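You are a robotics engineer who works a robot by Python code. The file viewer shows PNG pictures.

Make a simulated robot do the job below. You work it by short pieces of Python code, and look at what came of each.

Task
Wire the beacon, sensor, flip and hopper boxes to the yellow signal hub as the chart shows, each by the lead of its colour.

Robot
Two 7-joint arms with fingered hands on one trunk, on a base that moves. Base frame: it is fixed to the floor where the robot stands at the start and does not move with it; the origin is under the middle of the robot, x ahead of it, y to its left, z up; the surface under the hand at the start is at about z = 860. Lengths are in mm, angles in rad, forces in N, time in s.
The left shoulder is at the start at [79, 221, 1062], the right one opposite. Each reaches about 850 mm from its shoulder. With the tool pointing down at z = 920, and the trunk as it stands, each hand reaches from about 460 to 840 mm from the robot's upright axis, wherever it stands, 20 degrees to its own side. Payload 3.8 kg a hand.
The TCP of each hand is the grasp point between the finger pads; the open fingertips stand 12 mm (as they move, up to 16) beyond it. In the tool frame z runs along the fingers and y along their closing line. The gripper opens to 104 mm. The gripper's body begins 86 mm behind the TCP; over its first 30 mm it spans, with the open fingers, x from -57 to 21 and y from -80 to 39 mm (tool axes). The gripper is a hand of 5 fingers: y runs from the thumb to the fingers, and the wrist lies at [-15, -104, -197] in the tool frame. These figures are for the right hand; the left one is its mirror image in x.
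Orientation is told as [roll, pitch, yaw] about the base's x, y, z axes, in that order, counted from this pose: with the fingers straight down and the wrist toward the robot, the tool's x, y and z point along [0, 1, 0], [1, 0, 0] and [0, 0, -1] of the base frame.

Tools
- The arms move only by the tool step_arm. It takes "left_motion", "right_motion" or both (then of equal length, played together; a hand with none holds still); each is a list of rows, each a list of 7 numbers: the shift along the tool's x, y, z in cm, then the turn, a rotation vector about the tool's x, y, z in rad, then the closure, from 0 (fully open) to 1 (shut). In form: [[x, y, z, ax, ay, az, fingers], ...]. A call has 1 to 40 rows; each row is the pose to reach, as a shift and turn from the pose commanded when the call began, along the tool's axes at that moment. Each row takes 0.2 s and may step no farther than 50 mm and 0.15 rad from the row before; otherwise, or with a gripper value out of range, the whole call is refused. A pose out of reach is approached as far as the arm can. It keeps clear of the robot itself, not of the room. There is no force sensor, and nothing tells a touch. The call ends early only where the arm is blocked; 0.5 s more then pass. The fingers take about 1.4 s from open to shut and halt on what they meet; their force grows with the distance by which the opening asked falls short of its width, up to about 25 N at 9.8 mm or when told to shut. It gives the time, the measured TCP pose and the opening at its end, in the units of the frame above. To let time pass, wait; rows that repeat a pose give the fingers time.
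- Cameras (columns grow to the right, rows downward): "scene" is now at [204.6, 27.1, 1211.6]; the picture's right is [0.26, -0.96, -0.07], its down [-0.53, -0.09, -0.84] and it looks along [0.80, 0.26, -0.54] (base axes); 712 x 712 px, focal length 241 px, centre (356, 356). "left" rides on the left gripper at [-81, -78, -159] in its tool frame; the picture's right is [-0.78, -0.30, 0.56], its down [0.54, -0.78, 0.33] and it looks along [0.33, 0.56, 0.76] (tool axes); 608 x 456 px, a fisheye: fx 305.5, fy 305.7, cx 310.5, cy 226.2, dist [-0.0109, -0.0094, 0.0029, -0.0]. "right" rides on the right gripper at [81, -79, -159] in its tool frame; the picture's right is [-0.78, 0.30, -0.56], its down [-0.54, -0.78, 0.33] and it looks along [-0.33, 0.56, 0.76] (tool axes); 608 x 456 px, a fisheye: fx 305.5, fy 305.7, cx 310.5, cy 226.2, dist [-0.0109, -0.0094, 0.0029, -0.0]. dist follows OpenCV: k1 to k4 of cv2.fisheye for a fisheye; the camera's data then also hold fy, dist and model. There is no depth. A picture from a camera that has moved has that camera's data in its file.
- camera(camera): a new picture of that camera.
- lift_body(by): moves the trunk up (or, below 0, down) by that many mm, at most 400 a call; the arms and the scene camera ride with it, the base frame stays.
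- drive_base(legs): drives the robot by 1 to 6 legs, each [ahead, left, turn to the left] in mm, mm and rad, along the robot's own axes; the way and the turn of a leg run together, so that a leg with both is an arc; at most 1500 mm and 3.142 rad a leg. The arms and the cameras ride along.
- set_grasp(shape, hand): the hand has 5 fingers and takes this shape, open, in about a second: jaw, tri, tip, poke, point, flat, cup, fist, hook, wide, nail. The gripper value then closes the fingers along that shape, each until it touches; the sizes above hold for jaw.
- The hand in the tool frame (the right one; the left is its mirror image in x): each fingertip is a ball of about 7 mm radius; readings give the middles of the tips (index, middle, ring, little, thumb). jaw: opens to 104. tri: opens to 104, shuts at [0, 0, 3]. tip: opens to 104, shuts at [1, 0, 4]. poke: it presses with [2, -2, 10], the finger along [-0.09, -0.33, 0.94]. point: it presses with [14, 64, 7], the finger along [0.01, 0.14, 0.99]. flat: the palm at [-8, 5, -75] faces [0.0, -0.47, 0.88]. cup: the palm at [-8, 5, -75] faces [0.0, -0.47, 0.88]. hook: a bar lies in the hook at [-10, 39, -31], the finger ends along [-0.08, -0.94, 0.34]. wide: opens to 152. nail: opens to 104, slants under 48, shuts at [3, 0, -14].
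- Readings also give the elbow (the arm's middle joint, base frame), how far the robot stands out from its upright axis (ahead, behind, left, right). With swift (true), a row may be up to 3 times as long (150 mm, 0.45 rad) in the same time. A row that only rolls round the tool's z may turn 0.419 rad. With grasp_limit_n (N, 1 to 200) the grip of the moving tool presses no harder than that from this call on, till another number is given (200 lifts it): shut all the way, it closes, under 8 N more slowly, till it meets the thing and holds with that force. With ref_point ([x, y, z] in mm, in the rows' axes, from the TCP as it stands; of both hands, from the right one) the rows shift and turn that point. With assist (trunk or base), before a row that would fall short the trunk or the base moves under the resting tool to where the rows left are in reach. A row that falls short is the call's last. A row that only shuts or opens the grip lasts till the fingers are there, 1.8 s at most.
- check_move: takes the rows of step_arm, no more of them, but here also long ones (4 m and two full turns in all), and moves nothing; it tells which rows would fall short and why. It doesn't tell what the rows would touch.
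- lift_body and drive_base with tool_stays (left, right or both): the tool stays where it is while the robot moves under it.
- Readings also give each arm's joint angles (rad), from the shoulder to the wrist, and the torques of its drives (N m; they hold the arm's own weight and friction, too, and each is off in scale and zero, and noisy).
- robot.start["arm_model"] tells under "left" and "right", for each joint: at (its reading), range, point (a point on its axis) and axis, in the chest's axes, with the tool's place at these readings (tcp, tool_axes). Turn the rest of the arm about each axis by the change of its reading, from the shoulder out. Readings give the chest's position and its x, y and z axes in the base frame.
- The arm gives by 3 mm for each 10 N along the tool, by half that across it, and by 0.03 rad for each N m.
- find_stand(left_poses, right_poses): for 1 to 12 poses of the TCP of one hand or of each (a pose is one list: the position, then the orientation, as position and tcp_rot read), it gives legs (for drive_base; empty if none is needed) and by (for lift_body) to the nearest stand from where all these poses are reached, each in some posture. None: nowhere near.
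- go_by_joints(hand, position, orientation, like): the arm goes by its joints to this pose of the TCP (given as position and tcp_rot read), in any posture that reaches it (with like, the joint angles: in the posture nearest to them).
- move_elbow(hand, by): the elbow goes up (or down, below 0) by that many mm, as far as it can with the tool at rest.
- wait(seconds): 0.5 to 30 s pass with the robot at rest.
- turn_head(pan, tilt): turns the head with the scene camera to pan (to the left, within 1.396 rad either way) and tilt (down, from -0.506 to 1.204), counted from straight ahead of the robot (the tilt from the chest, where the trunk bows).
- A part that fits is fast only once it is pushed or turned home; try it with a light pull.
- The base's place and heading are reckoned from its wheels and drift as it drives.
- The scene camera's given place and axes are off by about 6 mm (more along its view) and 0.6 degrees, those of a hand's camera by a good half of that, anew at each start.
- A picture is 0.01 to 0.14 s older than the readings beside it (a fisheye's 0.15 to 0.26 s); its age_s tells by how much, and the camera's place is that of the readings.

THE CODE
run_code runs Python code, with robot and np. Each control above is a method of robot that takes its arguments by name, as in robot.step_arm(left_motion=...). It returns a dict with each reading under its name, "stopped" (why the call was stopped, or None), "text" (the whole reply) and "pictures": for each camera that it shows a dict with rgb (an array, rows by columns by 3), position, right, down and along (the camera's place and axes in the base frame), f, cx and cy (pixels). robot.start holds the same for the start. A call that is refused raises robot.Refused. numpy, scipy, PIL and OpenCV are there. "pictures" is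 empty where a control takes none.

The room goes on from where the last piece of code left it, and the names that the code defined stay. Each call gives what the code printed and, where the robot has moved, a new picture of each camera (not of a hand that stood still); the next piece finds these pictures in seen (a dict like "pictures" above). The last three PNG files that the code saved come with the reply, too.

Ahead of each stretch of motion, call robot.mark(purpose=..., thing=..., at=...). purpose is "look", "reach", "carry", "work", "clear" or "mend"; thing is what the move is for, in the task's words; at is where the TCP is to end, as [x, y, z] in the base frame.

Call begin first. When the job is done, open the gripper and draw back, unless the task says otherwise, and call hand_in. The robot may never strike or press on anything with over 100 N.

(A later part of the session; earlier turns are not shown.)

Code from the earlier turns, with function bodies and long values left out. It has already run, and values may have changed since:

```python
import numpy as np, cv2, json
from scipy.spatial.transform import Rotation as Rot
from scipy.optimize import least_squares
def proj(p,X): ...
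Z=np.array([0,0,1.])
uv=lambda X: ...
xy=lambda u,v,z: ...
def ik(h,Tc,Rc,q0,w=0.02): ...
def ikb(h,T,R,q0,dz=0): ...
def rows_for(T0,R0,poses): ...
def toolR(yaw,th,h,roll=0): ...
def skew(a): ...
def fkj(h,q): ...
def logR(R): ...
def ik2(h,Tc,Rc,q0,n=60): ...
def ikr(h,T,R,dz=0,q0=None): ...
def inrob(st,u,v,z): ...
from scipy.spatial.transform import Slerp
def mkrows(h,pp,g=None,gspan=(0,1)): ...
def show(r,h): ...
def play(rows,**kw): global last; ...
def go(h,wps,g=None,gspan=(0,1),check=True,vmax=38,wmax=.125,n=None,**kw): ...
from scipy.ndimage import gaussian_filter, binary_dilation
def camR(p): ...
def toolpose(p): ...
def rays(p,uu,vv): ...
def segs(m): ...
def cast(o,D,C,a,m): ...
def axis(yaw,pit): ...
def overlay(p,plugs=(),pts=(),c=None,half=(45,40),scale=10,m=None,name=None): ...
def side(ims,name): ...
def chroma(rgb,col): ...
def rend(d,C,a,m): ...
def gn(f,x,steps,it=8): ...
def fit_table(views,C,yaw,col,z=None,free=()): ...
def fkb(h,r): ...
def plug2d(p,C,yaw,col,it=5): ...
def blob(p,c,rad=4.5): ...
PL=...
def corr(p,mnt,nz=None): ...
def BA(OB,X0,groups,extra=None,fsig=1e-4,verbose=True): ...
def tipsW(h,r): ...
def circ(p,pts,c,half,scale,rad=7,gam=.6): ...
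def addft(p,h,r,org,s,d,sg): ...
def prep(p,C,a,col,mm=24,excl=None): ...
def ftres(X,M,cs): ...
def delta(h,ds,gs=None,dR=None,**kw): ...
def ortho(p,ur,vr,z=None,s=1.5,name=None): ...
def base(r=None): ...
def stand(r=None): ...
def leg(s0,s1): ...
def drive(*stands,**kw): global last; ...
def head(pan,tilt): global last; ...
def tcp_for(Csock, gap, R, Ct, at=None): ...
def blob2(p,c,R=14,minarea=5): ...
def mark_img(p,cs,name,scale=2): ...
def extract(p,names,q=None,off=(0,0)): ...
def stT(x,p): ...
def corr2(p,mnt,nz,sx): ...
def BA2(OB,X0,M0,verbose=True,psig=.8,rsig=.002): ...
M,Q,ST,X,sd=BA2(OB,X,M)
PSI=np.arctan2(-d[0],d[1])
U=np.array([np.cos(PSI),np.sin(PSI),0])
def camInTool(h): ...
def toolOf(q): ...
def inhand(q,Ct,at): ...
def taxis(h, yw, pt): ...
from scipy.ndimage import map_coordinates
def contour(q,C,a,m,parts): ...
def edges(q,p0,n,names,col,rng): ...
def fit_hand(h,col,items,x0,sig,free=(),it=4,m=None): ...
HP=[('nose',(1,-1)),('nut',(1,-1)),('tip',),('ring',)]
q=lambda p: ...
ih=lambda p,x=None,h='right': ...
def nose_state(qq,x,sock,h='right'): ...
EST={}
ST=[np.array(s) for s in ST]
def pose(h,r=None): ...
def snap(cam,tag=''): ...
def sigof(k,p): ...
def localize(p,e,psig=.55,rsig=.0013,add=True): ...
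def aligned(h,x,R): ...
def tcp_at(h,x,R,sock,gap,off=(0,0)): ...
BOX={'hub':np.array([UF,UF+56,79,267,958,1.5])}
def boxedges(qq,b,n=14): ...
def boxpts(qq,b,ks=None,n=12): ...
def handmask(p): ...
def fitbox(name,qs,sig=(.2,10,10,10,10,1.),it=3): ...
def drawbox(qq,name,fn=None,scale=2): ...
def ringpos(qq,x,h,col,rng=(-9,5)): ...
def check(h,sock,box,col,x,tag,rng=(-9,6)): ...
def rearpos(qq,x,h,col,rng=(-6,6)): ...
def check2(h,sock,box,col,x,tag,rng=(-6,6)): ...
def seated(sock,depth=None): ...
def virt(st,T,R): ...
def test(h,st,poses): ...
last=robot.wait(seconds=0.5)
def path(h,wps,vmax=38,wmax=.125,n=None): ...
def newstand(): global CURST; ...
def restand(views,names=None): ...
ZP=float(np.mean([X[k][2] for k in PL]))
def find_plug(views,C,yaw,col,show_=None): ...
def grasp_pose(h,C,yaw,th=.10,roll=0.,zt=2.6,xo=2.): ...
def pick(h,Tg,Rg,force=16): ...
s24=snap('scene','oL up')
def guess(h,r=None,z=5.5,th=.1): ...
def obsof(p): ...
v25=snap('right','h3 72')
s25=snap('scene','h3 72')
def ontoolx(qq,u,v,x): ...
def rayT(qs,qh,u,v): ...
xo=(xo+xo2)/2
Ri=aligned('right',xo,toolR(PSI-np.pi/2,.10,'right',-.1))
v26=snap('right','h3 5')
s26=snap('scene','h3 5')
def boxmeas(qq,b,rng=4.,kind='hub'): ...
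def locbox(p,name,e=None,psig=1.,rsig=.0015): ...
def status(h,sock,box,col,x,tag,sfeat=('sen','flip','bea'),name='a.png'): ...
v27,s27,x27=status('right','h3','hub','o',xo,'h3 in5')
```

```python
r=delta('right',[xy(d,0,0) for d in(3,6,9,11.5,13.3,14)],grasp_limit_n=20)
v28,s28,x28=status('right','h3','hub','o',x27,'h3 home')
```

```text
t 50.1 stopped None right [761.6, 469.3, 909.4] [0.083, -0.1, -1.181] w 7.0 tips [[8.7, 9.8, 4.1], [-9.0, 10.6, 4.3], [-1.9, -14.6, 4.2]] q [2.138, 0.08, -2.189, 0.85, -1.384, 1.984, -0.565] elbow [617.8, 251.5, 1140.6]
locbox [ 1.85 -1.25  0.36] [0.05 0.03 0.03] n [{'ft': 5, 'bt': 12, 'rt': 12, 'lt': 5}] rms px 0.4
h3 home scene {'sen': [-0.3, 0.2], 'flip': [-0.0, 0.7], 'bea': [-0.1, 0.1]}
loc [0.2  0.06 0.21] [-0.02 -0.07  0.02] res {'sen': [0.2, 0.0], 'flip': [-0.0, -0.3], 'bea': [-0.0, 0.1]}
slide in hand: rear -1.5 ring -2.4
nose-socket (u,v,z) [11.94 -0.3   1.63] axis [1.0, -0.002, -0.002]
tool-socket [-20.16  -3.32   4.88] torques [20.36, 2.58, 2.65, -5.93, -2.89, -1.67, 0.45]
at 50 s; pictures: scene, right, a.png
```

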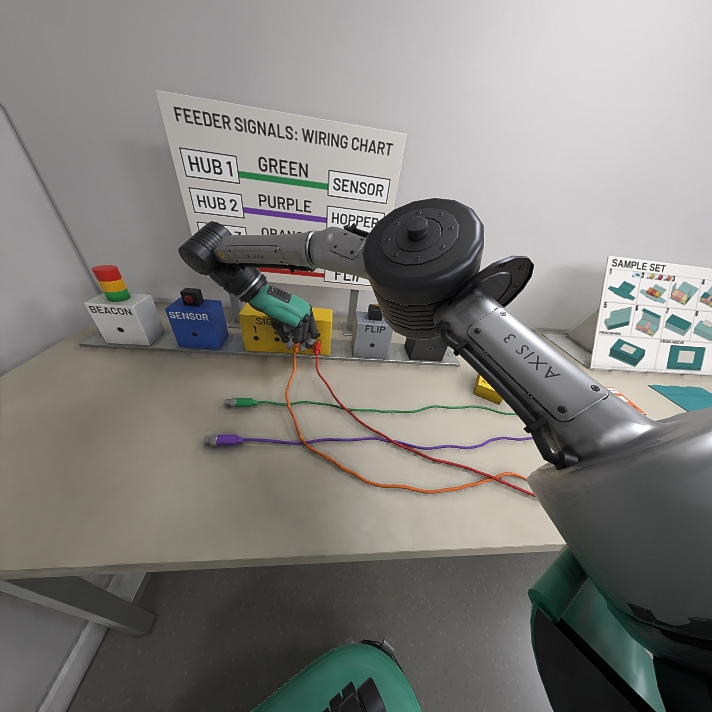

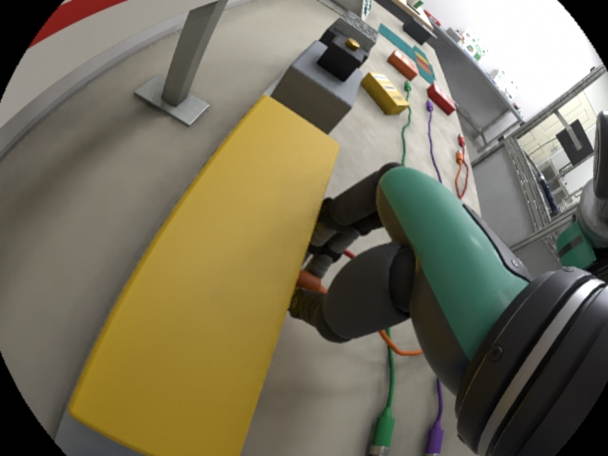

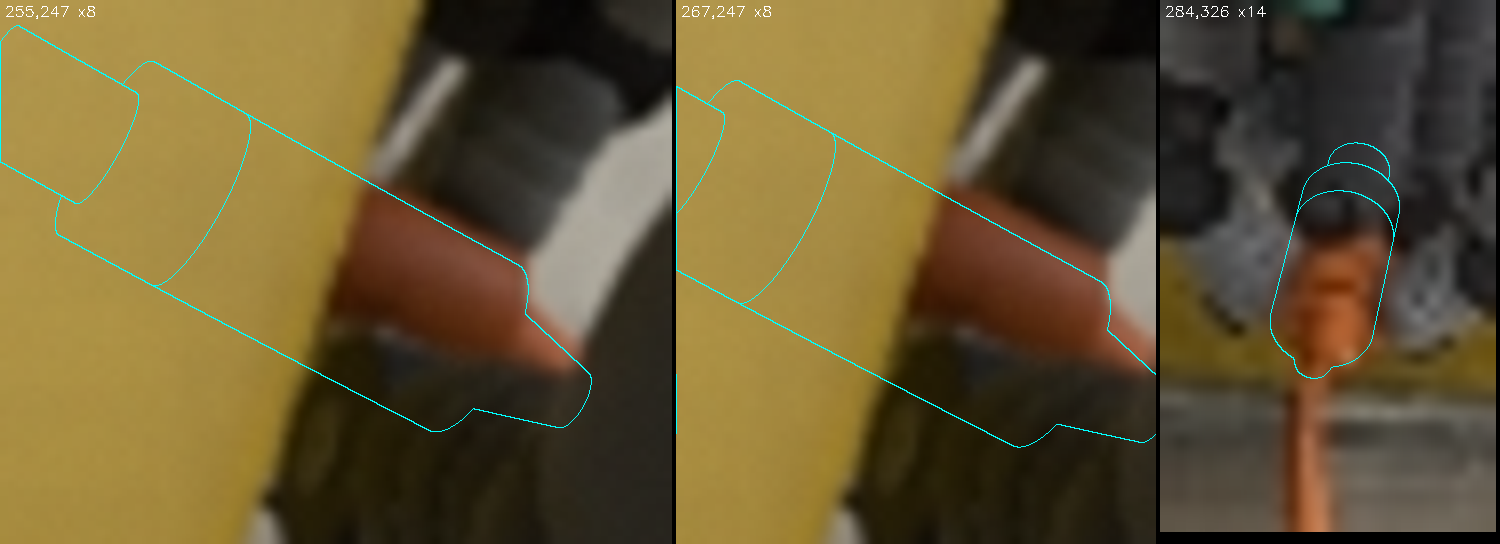

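```python
r=delta('right',[xy(d,0,0) for d in(-3.5,-7,-9.5,-11,-11.3)],grasp_limit_n=4)
v29,s29,x29=status('right','h3','hub','o',xo,'h3 pull')
```

```text
t 51.5 stopped None right [757.1, 467.6, 908.5] [0.091, -0.093, -1.182] w 8.4 tips [[8.8, 9.8, 5.1], [-9.0, 10.6, 4.3], [0.6, -15.7, 3.2]] q [2.155, 0.101, -2.18, 0.913, -1.379, 1.979, -0.52] elbow [619.6, 247.2, 1142.5]
locbox [ 2.12 -1.12 -0.41] [ 0.1   0.03 -0.02] n [{'ft': 6, 'bt': 12, 'rt': 12, 'lt': 6}] rms px 0.34
h3 pull scene {'sen': [-0.3, 0.3], 'flip': [-0.1, 0.7], 'bea': [-0.1, 0.1]}
loc [0.21 0.04 0.23] [-0.02 -0.07  0.02] res {'sen': [0.1, 0.0], 'flip': [-0.0, -0.3], 'bea': [-0.0, 0.1]}
slide in hand: rear 2.4 ring 1.5
nose-socket (u,v,z) [11.74  0.49  0.78] axis [1.0, 0.001, 0.003]
tool-socket [-24.42  -2.63   3.84] torques [15.82, -0.43, 4.85, -3.3, -0.02, 0.76, -0.09]
at 52 s; pictures: scene, right, a.png
```

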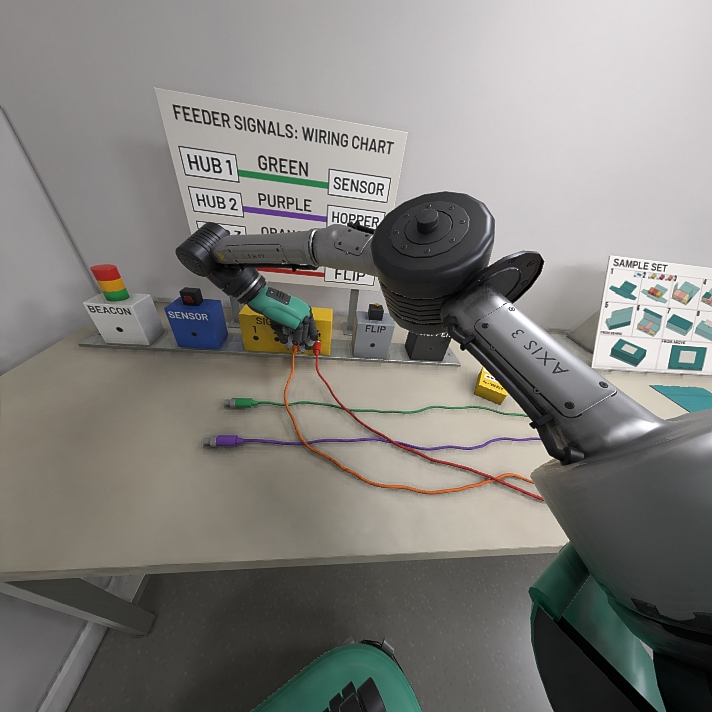

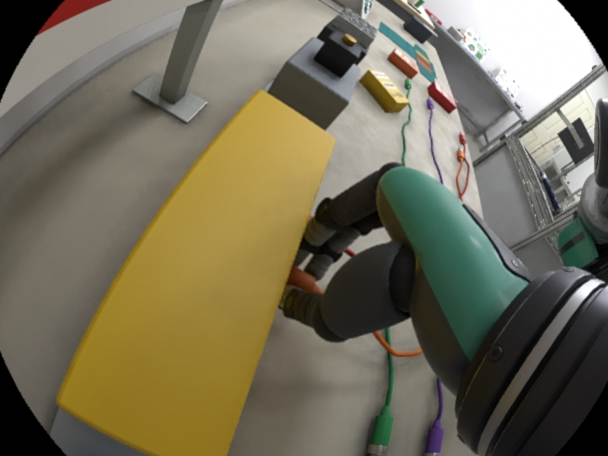

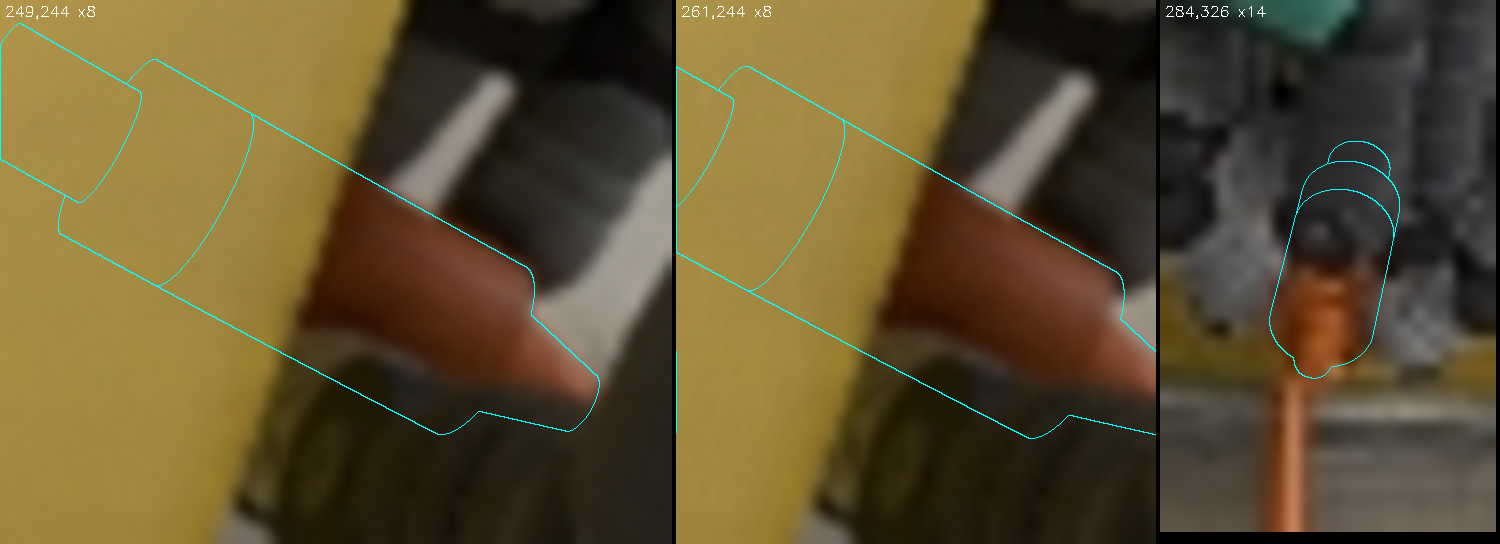

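```python
def release(h,yoff,end,g_end=.66):
    """open a little, shifting so that both sides part evenly, and rise; end = shift in table axes"""
    T,R=pose(h);up=-R[:,2]*.5+Z*.5;sh=R[:,1]*yoff;e=xy(*end)
    ds=[sh*.7+1.2*U,sh+1.5*U,sh+1*U+5*up,sh-2*U+18*up,sh-9*U+34*up,sh+.55*(e-e[2]*Z)+(.5*e[2]+21)*Z,sh+.9*(e-e[2]*Z)+(.9*e[2]+5)*Z,sh+e]
    return delta(h,ds,[.85,.845,.845,.84,.8,.72,g_end,g_end])
robot.mark(purpose='clear',thing='orange lead plug in hub socket 3',at=list(pose('right')[0]+xy(-55,15,58)))
r=release('right',-2.7,(-55,15,58))
v30=snap('right','h3 left');s30=snap('scene','h3 left')
locbox(v30,'hub',psig=2.5);localize(s30,extract(s30,['sen','flip','bea'],q=q(s30)),add=False)
Cp,yp=find_plug([s30],X['pL2'],PL['pL'][1],'p');Cp,yp=find_plug([s30,v30],Cp,yp,'p','b.png')
Cg,yg=find_plug([s30,v30],X['gL'],PL['gL'][1],'g')
overlay(q(v30),[seated('h3'),seated('h4')],c=proj(q(v30),(X['h3']+X['h4'])/2-15*U),half=(50,55),scale=8,name='a.png');
```

```text
t 54.0 stopped None right [697.8, 463.0, 966.6] [0.091, -0.095, -1.182] w 31.6 tips [[8.6, 23.7, 4.8], [-8.9, 23.4, 4.5], [0.2, -26.0, 3.3]] q [2.374, 0.058, -2.257, 1.086, -1.14, 2.009, -0.422] elbow [593.3, 239.5, 1201.1]
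locbox [ 2.36 -1.53  0.35] [-0.01 -0.   -0.14] n [{'bt': 12, 'rt': 12, 'lt': 12, 'fr': 11, 'fl': 12}] rms px 0.31
h3 left scene {'sen': [-0.3, 0.2], 'flip': [-0.1, 0.8], 'bea': [-0.0, 0.2]}
loc [0.17 0.01 0.29] [-0.02 -0.08  0.02] res {'sen': [0.2, 0.1], 'flip': [0.0, -0.4], 'bea': [-0.0, 0.1]}
plug [672.01 226.34 869.62] yaw-table 1.558 err 0.08
plug [671.92 226.39 869.62] yaw-table 1.597 err 0.12
plug [748.08 223.72 869.62] yaw-table 1.595 err 0.122
at 54 s; pictures: scene, right, b.png, a.png
```

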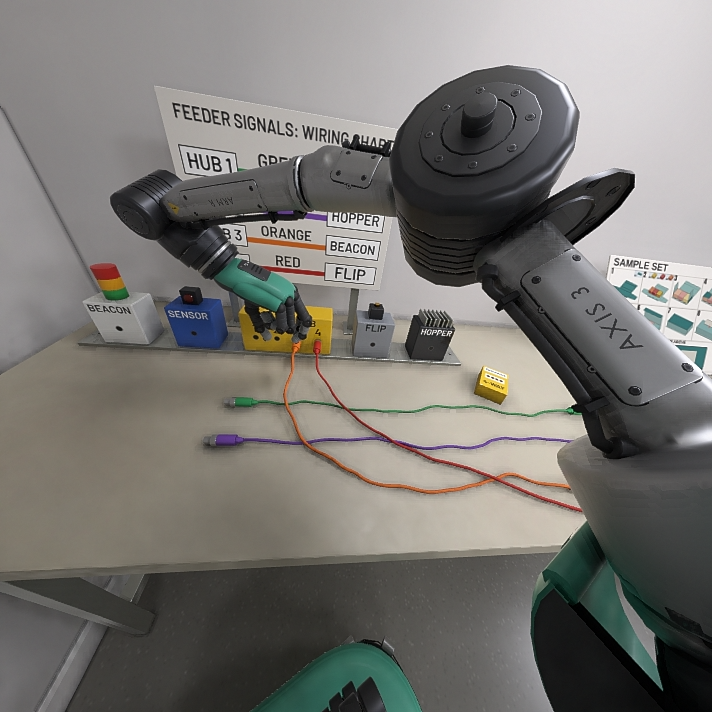

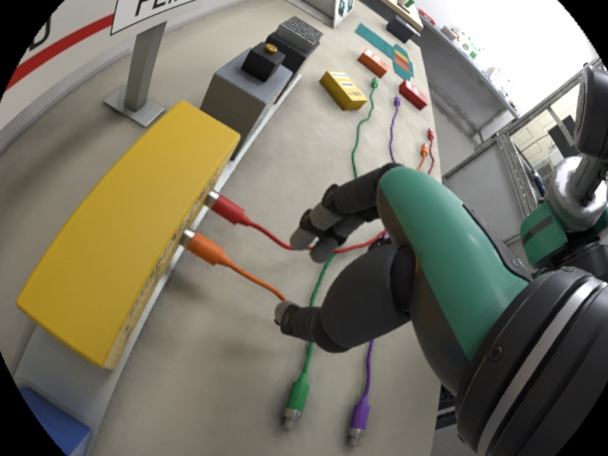

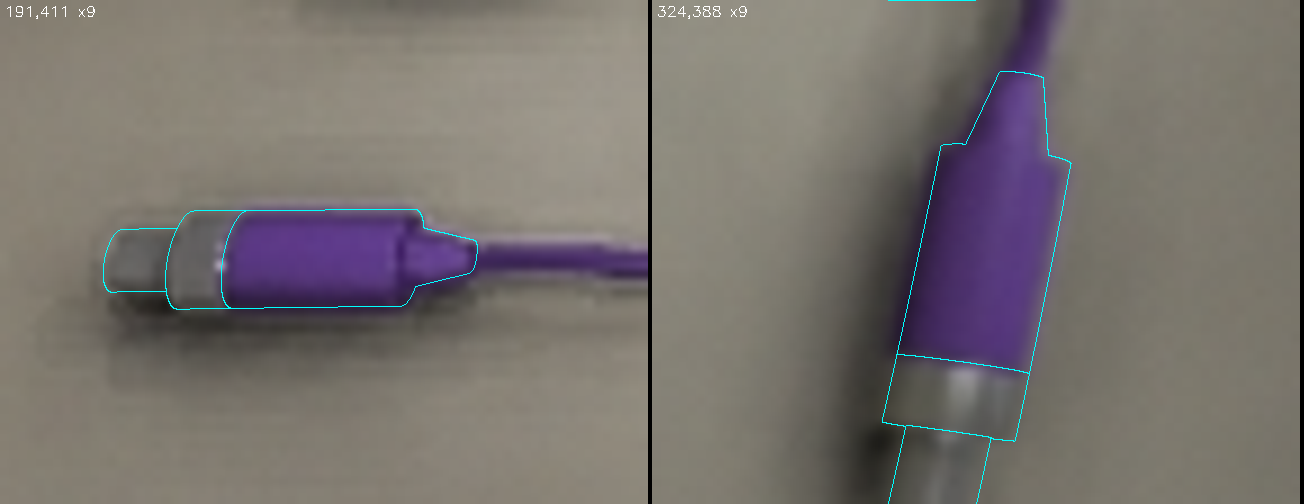

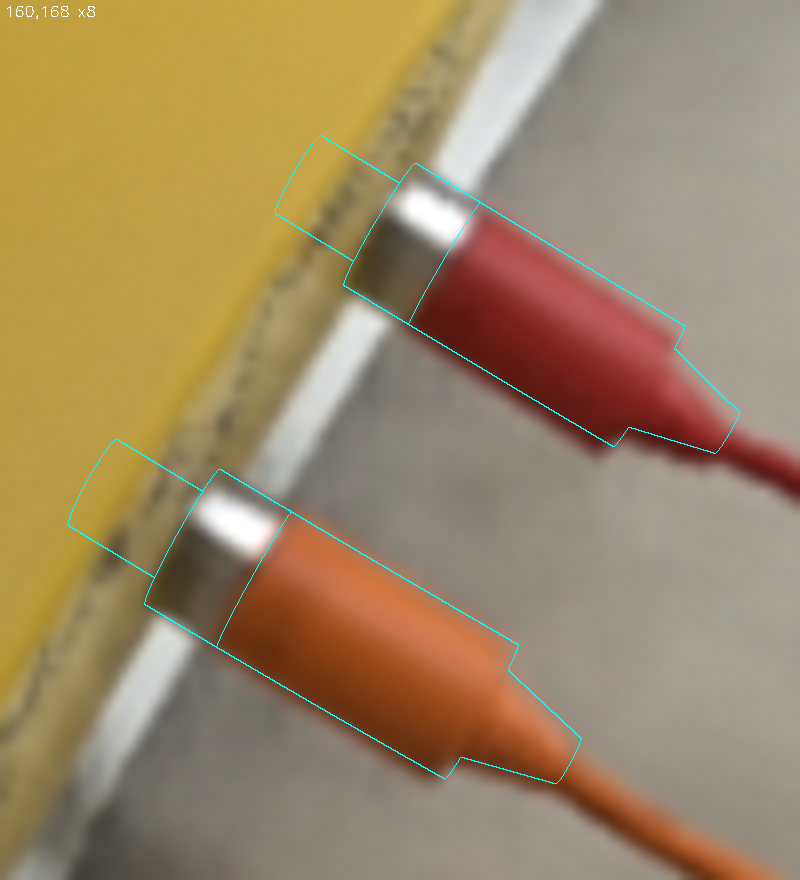

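```python
def reach_plug(h,C,yaw,via=None,g=.66,zt=2.0,th=.10):
    Tg,Rg=grasp_pose(h,C,yaw,th=th,roll=-.05,zt=zt);T,R=pose(h);Rm=Slerp([0,1],Rot.from_matrix([R,Rg]))(.88).as_matrix()
    d=(T-Tg)*[1,1,0];d*=min(12,.1*np.linalg.norm(d))/np.linalg.norm(d)
    return go(h,(via or [])+[(Tg+d+[0,0,62],Rm),(Tg+[0,0,26],Rg)],g=g)
robot.mark(purpose='reach',thing='purple lead, left plug',at=list(Cp+[0,0,2]))
r=reach_plug('right',Cp,yp)
v31=snap('right','pL low');print(uv(toolOf(q(v31))[0]))
Cp2,yp2=find_plug([v31],Cp,yp,'p','a.png');print(uv(Cp2-Cp))
```

```text
t 57.4 stopped None right [536.0, 458.5, 897.8] [0.101, -0.048, 0.417] w 31.6 tips [[8.6, 23.7, 4.8], [-8.9, 23.4, 4.5], [0.2, -26.0, 3.3]] q [2.553, 0.349, -2.091, 2.194, -1.778, 1.309, -0.901] elbow [629.8, 152.5, 1242.5]
[666.48 225.28 897.44]
plug [671.17 227.24 869.62] yaw-table 1.581 err 0.121
[-0.75  0.86  0.  ]
at 57 s; pictures: scene, right, a.png
```

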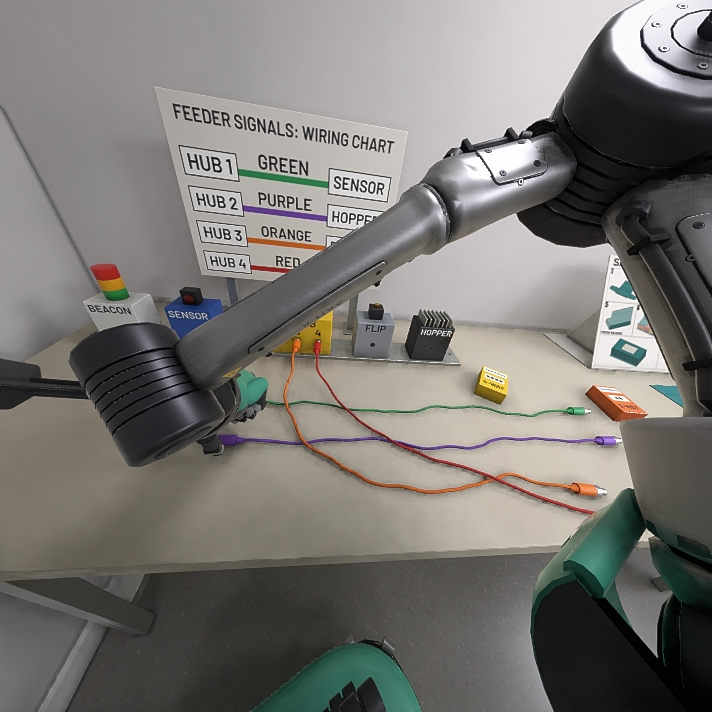

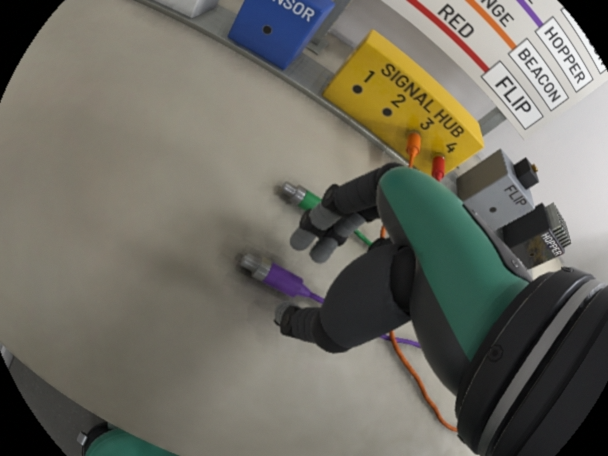

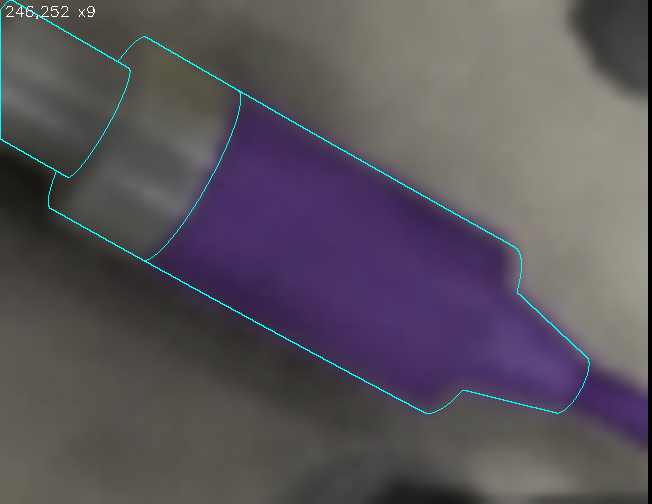

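```python
localize(v31,extract(v31,['h1','h2','sen','flip'],q=q(v31)));Cp2,yp2=find_plug([v31],Cp,yp,'p');print(uv(toolOf(q(v31))[0]))
Tg,Rg=grasp_pose('right',Cp2+.3*axis(yp,0),(yp+yp2)/2,roll=-.05,zt=1.8)
r=pick('right',Tg,Rg)
v32=snap('right','pL shut');localize(v32,extract(v32,['h1','h2','sen','flip'],q=q(v32)));print(toolOf(q(v32))[0]-Tg)
zg=toolOf(q(v32))[0][2]-ZP
xp,_,sd_,e=fit_hand('right','p',[(q(v32),q(v32),HP+[('body',(1,-1),(.8,.95))])],guess('right',z=zg),[2,1.5,.5,.06,.02]);print(np.round(xp,3).tolist(),e)
overlay(q(v32),[ih(v32,xp)],c=(290,268),half=(52,42),scale=8,name='a.png');
```

```text
pL low right {'h1': [-2.7, -0.7], 'h2': [-2.6, -0.9], 'sen': [-3.2, -0.4], 'flip': [-2.1, -1.8]}
loc [ 0.17 -0.94  0.88] [-0.01 -0.09 -0.33] res {'h1': [-0.0, -0.2], 'h2': [0.0, -0.1], 'sen': [0.5, 0.1], 'flip': [0.1, 0.3]}
plug [671.42 225.32 869.62] yaw-table 1.574 err 0.121
[666.15 223.71 898.49]
t 60.3 stopped None right [538.5, 461.4, 873.3] [0.104, -0.043, 0.412] w 3.0 tips [[7.6, 3.7, 3.8], [-8.8, 7.5, 3.6], [-1.9, -18.8, 3.2]] q [2.501, 0.328, -2.129, 2.182, -1.84, 1.286, -0.853] elbow [635.9, 164.0, 1229.6]
pL shut right {'h1': [-0.7, 0.3], 'h2': [-0.8, 0.3], 'sen': [-0.6, -0.1], 'flip': [-0.8, 0.6]}
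loc [ 0.32 -0.14  0.34] [-0.06 -0.08  0.01] res {'h1': [-0.0, -0.0], 'h2': [0.1, 0.0], 'sen': [-0.0, 0.4], 'flip': [0.1, -0.2]}
[-0.18  3.72  2.04]
[1.866, -9.581, 3.773, 0.099, 0.088] 0.6554511232678293
at 60 s; pictures: scene, right, a.png
```

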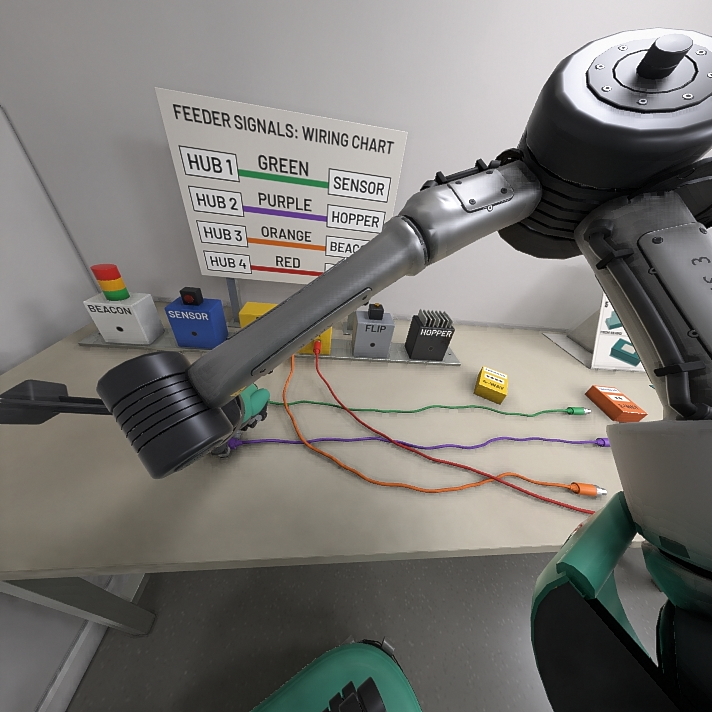

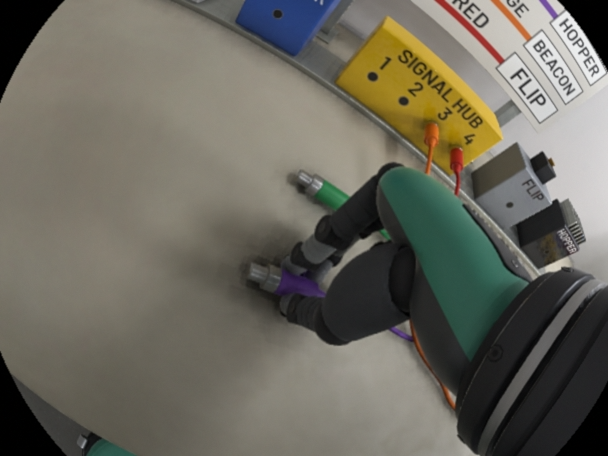

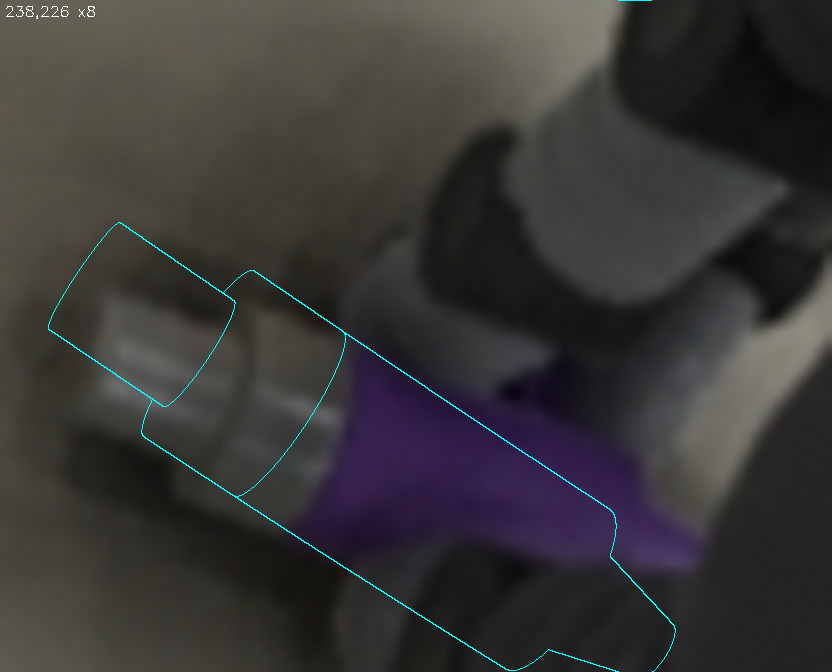

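```python
robot.mark(purpose='mend',thing='purple lead, left plug',at=list(Cp+[0,0,4]))
r=delta('right',[[0,0,2],[0,0,4.5],[0,0,5]],[.72,.70,.70])
v33=snap('right','pL reopen');localize(v33,extract(v33,['h1','h2','sen','flip'],q=q(v33)));print(uv(toolOf(q(v33))[0]))
Cp3,yp3=find_plug([v33],Cp-6*U,yp-.15,'p','a.png')
```

```text
t 61.4 stopped None right [542.5, 460.8, 876.3] [0.1, -0.047, 0.409] w 27.9 tips [[7.9, 20.7, 4.4], [-8.9, 20.8, 3.4], [-1.0, -27.3, 3.1]] q [2.522, 0.323, -2.136, 2.182, -1.826, 1.281, -0.857] elbow [629.9, 164.4, 1235.7]
pL reopen right {'h1': [0.6, -0.0], 'h2': [0.5, 0.0], 'sen': [0.3, -0.5], 'flip': [0.5, 0.4]}
loc [ 0.21  0.22 -0.38] [-0.01  0.02  0.04] res {'h1': [-0.1, -0.0], 'h2': [-0.0, 0.0], 'sen': [0.2, 0.3], 'flip': [-0.1, -0.1]}
[672.17 225.93 876.77]
plug [663.98 225.54 869.62] yaw-table 1.686 err 0.103
at 61 s; pictures: scene, right, a.png
```

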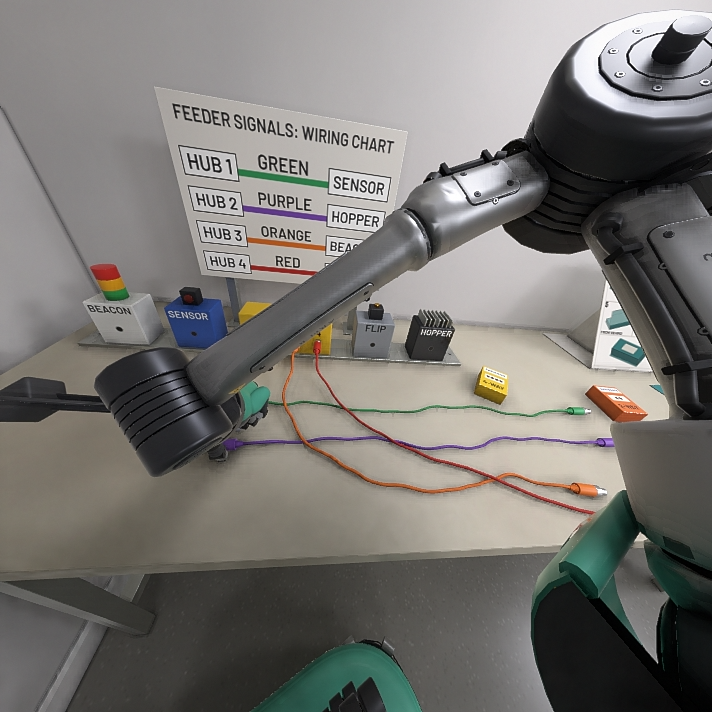

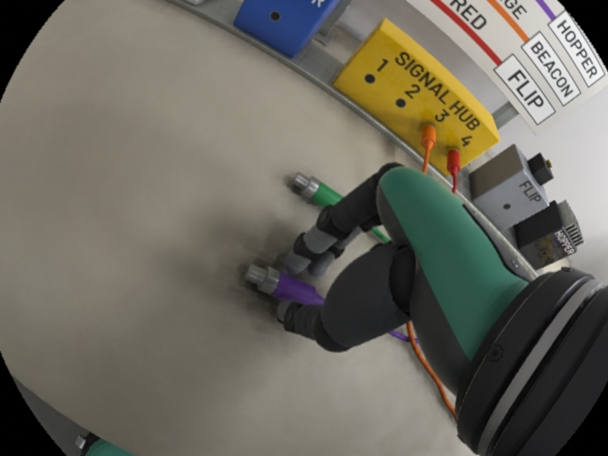

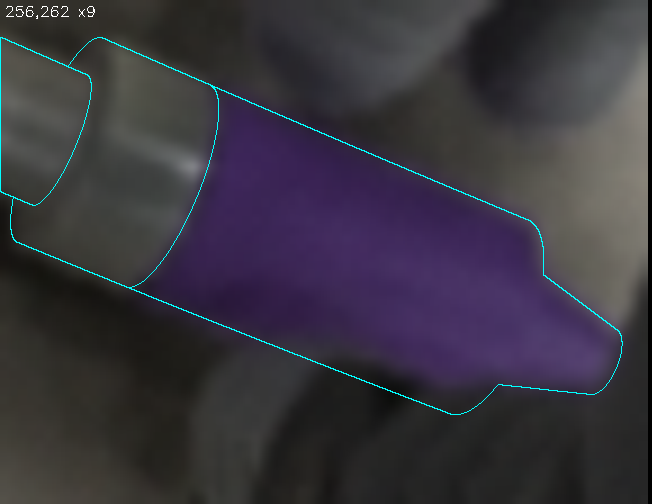

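```python
def grasp_pose(h,C,yaw,th=.10,roll=-.05,zt=3.6,xo=2.,yo=0.):
    s=1 if h=='right' else -1
    R=toolR(yaw-s*np.pi/2,th,h,roll);T=C-xo*axis(yaw,0)-yo*(R[:,1]*[1,1,0]);T[2]=ZP+zt;return T,R
Tg,Rg=grasp_pose('right',Cp3+.3*axis(yp3,0),yp3+.02,yo=-1.5)
T,R=pose('right');Rh=Slerp([0,1],Rot.from_matrix([R,Rg]))(.6).as_matrix()
r=play({'right':rows_for(T,R,[(T+(Tg-T)*[.7,.7,.2],Rh,.70),(Tg+[0,0,.6],Rg,.70),(Tg,Rg,.72),(Tg,Rg,1),(Tg,Rg,1)])},grasp_limit_n=16)
v34=snap('right','pL shut2');localize(v34,extract(v34,['h1','h2','sen','flip'],q=q(v34)));print(toolOf(q(v34))[0]-Tg)
zg=toolOf(q(v34))[0][2]-ZP
xp,_,sd_,e=fit_hand('right','p',[(q(v34),q(v34),HP+[('body',(1,-1),(.8,.95))])],guess('right',z=zg),[2,1.5,.5,.06,.02]);print(np.round(xp,3).tolist(),e)
overlay(q(v34),[ih(v34,xp)],c=(290,268),half=(52,42),scale=8,name='a.png');
```

```text
t 63.9 stopped None right [535.5, 456.9, 874.5] [0.1, -0.053, 0.526] w 14.8 tips [[8.0, 14.3, 2.6], [-9.3, 14.7, 3.4], [1.5, -9.0, 1.1]] q [2.527, 0.361, -2.149, 2.234, -1.894, 1.225, -0.918] elbow [635.2, 153.0, 1232.8]
pL shut2 right {'h1': [0.8, 0.4], 'h2': [0.7, 0.5], 'sen': [0.7, -0.2], 'flip': [0.3, 0.9]}
loc [ 0.15  0.47 -0.22] [-0.03 -0.    0.09] res {'h1': [-0.1, 0.0], 'h2': [-0.0, 0.0], 'sen': [0.0, 0.4], 'flip': [0.1, -0.2]}
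[1.09 0.89 1.03]
[1.324, 1.241, 4.01, 0.079, 0.089] 1.0435378187515356
at 64 s; pictures: scene, right, a.png
```

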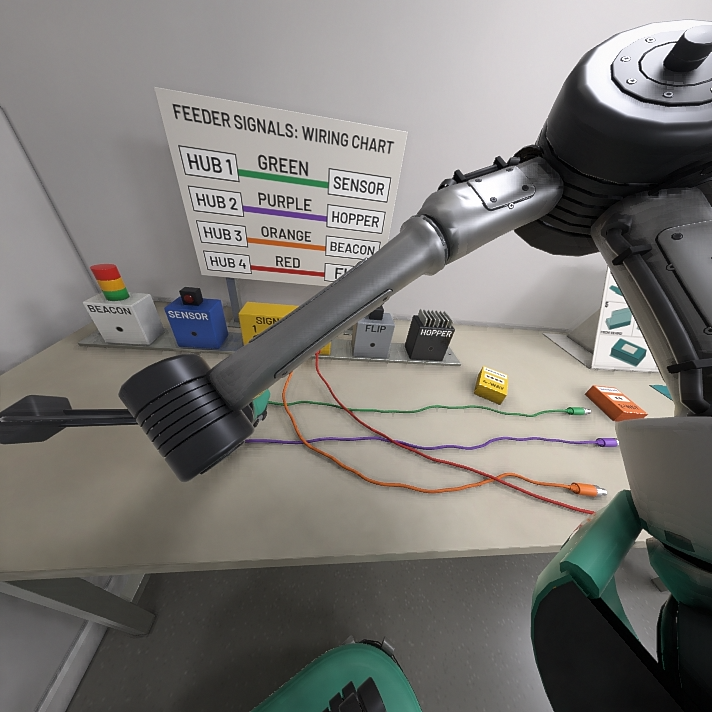

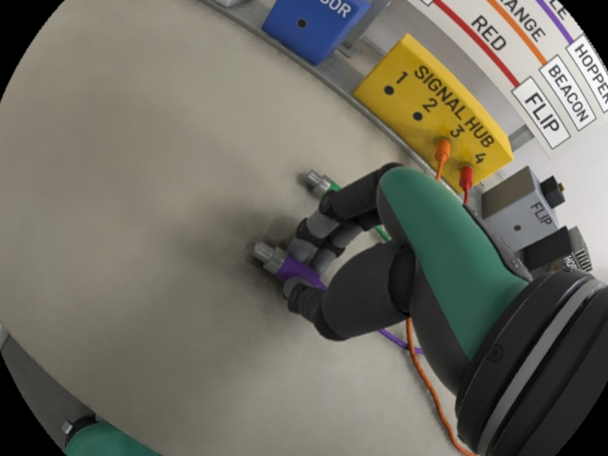

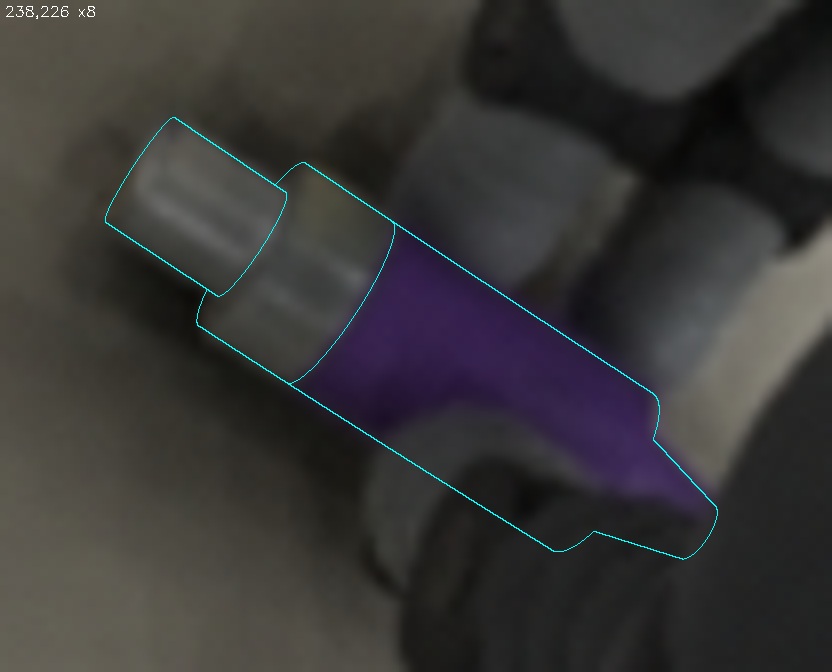

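```python
robot.mark(purpose='carry',thing='purple lead, left plug to hub 2',at=list(X['h2']-22*U+[0,0,6]))
def carry_to(h,x,sock,roll,via,gap=72,dz=8,lift=22,**kw):
    s=1 if h=='right' else -1
    Ri=aligned(h,x,toolR(PSI-s*np.pi/2,.10,h,roll));T,R=pose(h);sl=Slerp([0,1],Rot.from_matrix([R,Ri]))
    T1=tcp_at(h,x,Ri,sock,gap)+[0,0,dz]
    return go(h,[(T+[0,0,lift],R)]+[(xy(*p_),sl(f).as_matrix()) for p_,f in via]+[(T1,Ri)],**kw),Ri
xp[2]=5.5
r,Ri=carry_to('right',xp,'h2',-.03,[((690,220,932),.25),((755,203,938),.75)])
v35=snap('right','h2 72');s35=snap('scene','h2 72')
locbox(v35,'hub',e=extract(v35,['h1','h2'],q=q(v35)));locbox(s35,'hub',e=extract(s35,['sen','flip','bea'],q=q(s35)))
xp1,_,sd_,e=fit_hand('right','p',[(q(v35),q(v35),HP+[('body',(1,-1),(.8,.95))])],xp,[2,1.5,1.5,.06,.02]);print(np.round(xp1,3).tolist(),sd_,e)
nose_state(q(v35),xp1,'h2')
side([overlay(q(v35),[ih(v35,xp1)],c=(285,268),half=(45,36),scale=8),overlay(q(s35),[ih(v35,xp1)],half=(20,20),scale=14)],'a.png')
```

```text
t 67.6 stopped None right [664.4, 480.2, 917.7] [0.086, -0.029, -1.107] w 13.3 tips [[8.7, 14.0, 2.8], [-9.2, 12.7, 2.8], [1.2, -10.1, 2.7]] q [2.299, 0.08, -2.164, 1.206, -1.194, 1.915, -0.316] elbow [604.6, 240.6, 1181.6]
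h2 72 right {'h1': [0.8, 1.8], 'h2': [0.6, 2.2]}
locbox [ 0.81 -0.54  0.76] [-0.02 -0.01  0.2 ] n [{'bt': 11, 'rt': 12, 'fr': 9, 'bl': 0}] rms px 0.2
h2 72 scene {'sen': [-0.3, 0.2], 'flip': [-0.1, 0.7], 'bea': [-0.0, 0.2]}
locbox [0.41 0.04 0.44] [-0.04 -0.08  0.04] n [{'bt': 11, 'rt': 12, 'lt': 1, 'fr': 12, 'fl': 0}] rms px 0.11
[0.919, 1.226, 5.773, 0.049, 0.095] [0.44 0.55 1.1  0.01 0.02] 1.1510877045507923
nose-socket (u,v,z) [-73.53  -1.14   6.43] axis [0.999, 0.034, -0.005]
at 68 s; pictures: scene, right, a.png
```

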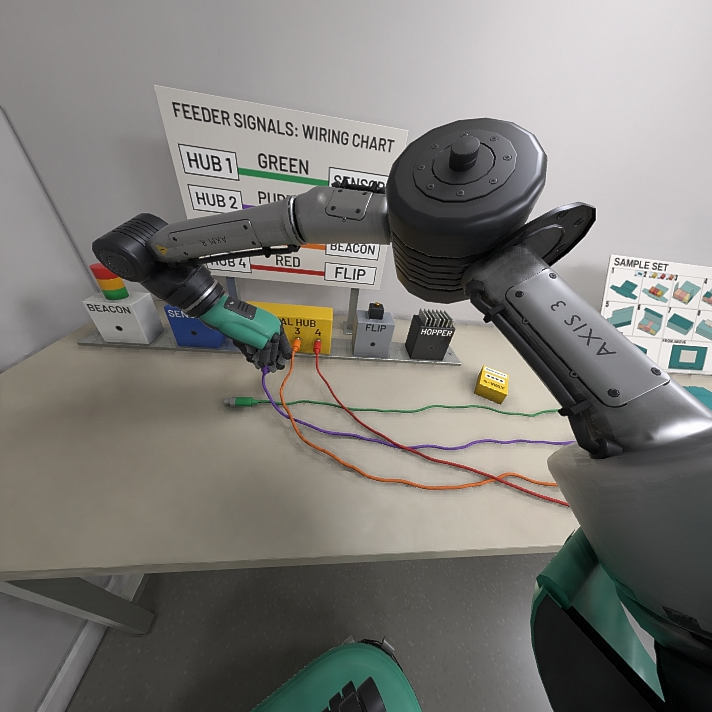

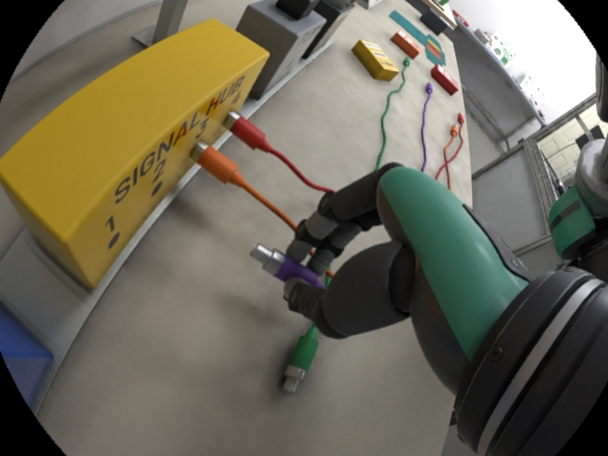

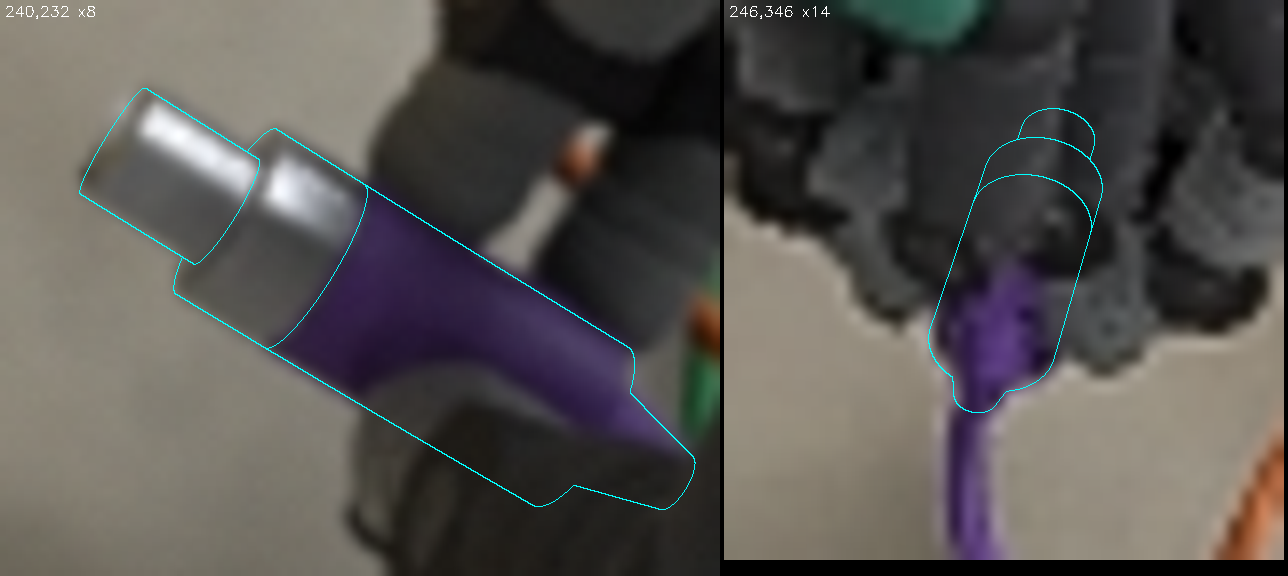

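```python
xp=xp1.copy()
Ri=aligned('right',xp,toolR(PSI-np.pi/2,.10,'right',-.05))
print(test('right',stand(),[(tcp_at('right',xp,Ri,'h2',-24),Ri)]))
r=go('right',[(tcp_at('right',xp,Ri,'h2',38,(.5,1.5)),Ri),(tcp_at('right',xp,Ri,'h2',5),Ri)],vmax=20)
v36=snap('right','h2 5');s36=snap('scene','h2 5')
locbox(v36,'hub');locbox(s36,'hub',e=extract(s36,['sen','flip','bea'],q=q(s36)))
nose_state(q(v36),xp,'h2');print(last['right_joint torques'])
side([overlay(q(v36),[ih(v36,xp)],c=(285,268),half=(45,36),scale=8),overlay(q(s36),[ih(v36,xp),seated('h3')],c=(284,348),half=(24,22),scale=14)],'a.png')
```

```text
every row is in reach
t 69.7 stopped None right [727.4, 506.4, 910.1] [0.092, -0.05, -1.141] w 13.3 tips [[8.7, 14.0, 2.8], [-9.2, 12.7, 2.8], [1.5, -8.8, 2.5]] q [2.135, -0.028, -2.183, 0.777, -1.333, 1.96, -0.555] elbow [593.1, 273.5, 1136.0]
locbox [ 1.94 -1.68  1.28] [ 0.07  0.03 -0.  ] n [{'ft': 9, 'bt': 12, 'rt': 12, 'fl': 10, 'bl': 7}] rms px 0.39
h2 5 scene {'sen': [-0.2, 0.3], 'flip': [-0.0, 0.7], 'bea': [-0.0, 0.2]}
locbox [ 0.44 -0.07  0.44] [-0.03 -0.07  0.04] n [{'bt': 6, 'rt': 12, 'lt': 0, 'fr': 12, 'fl': 9}] rms px 0.09
nose-socket (u,v,z) [-4.27 -1.54 -1.  ] axis [1.0, -0.008, -0.0]
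[17.94, 0.75, 3.73, -3.97, -0.53, 0.62, -0.08]
at 70 s; pictures: scene, right, a.png
```

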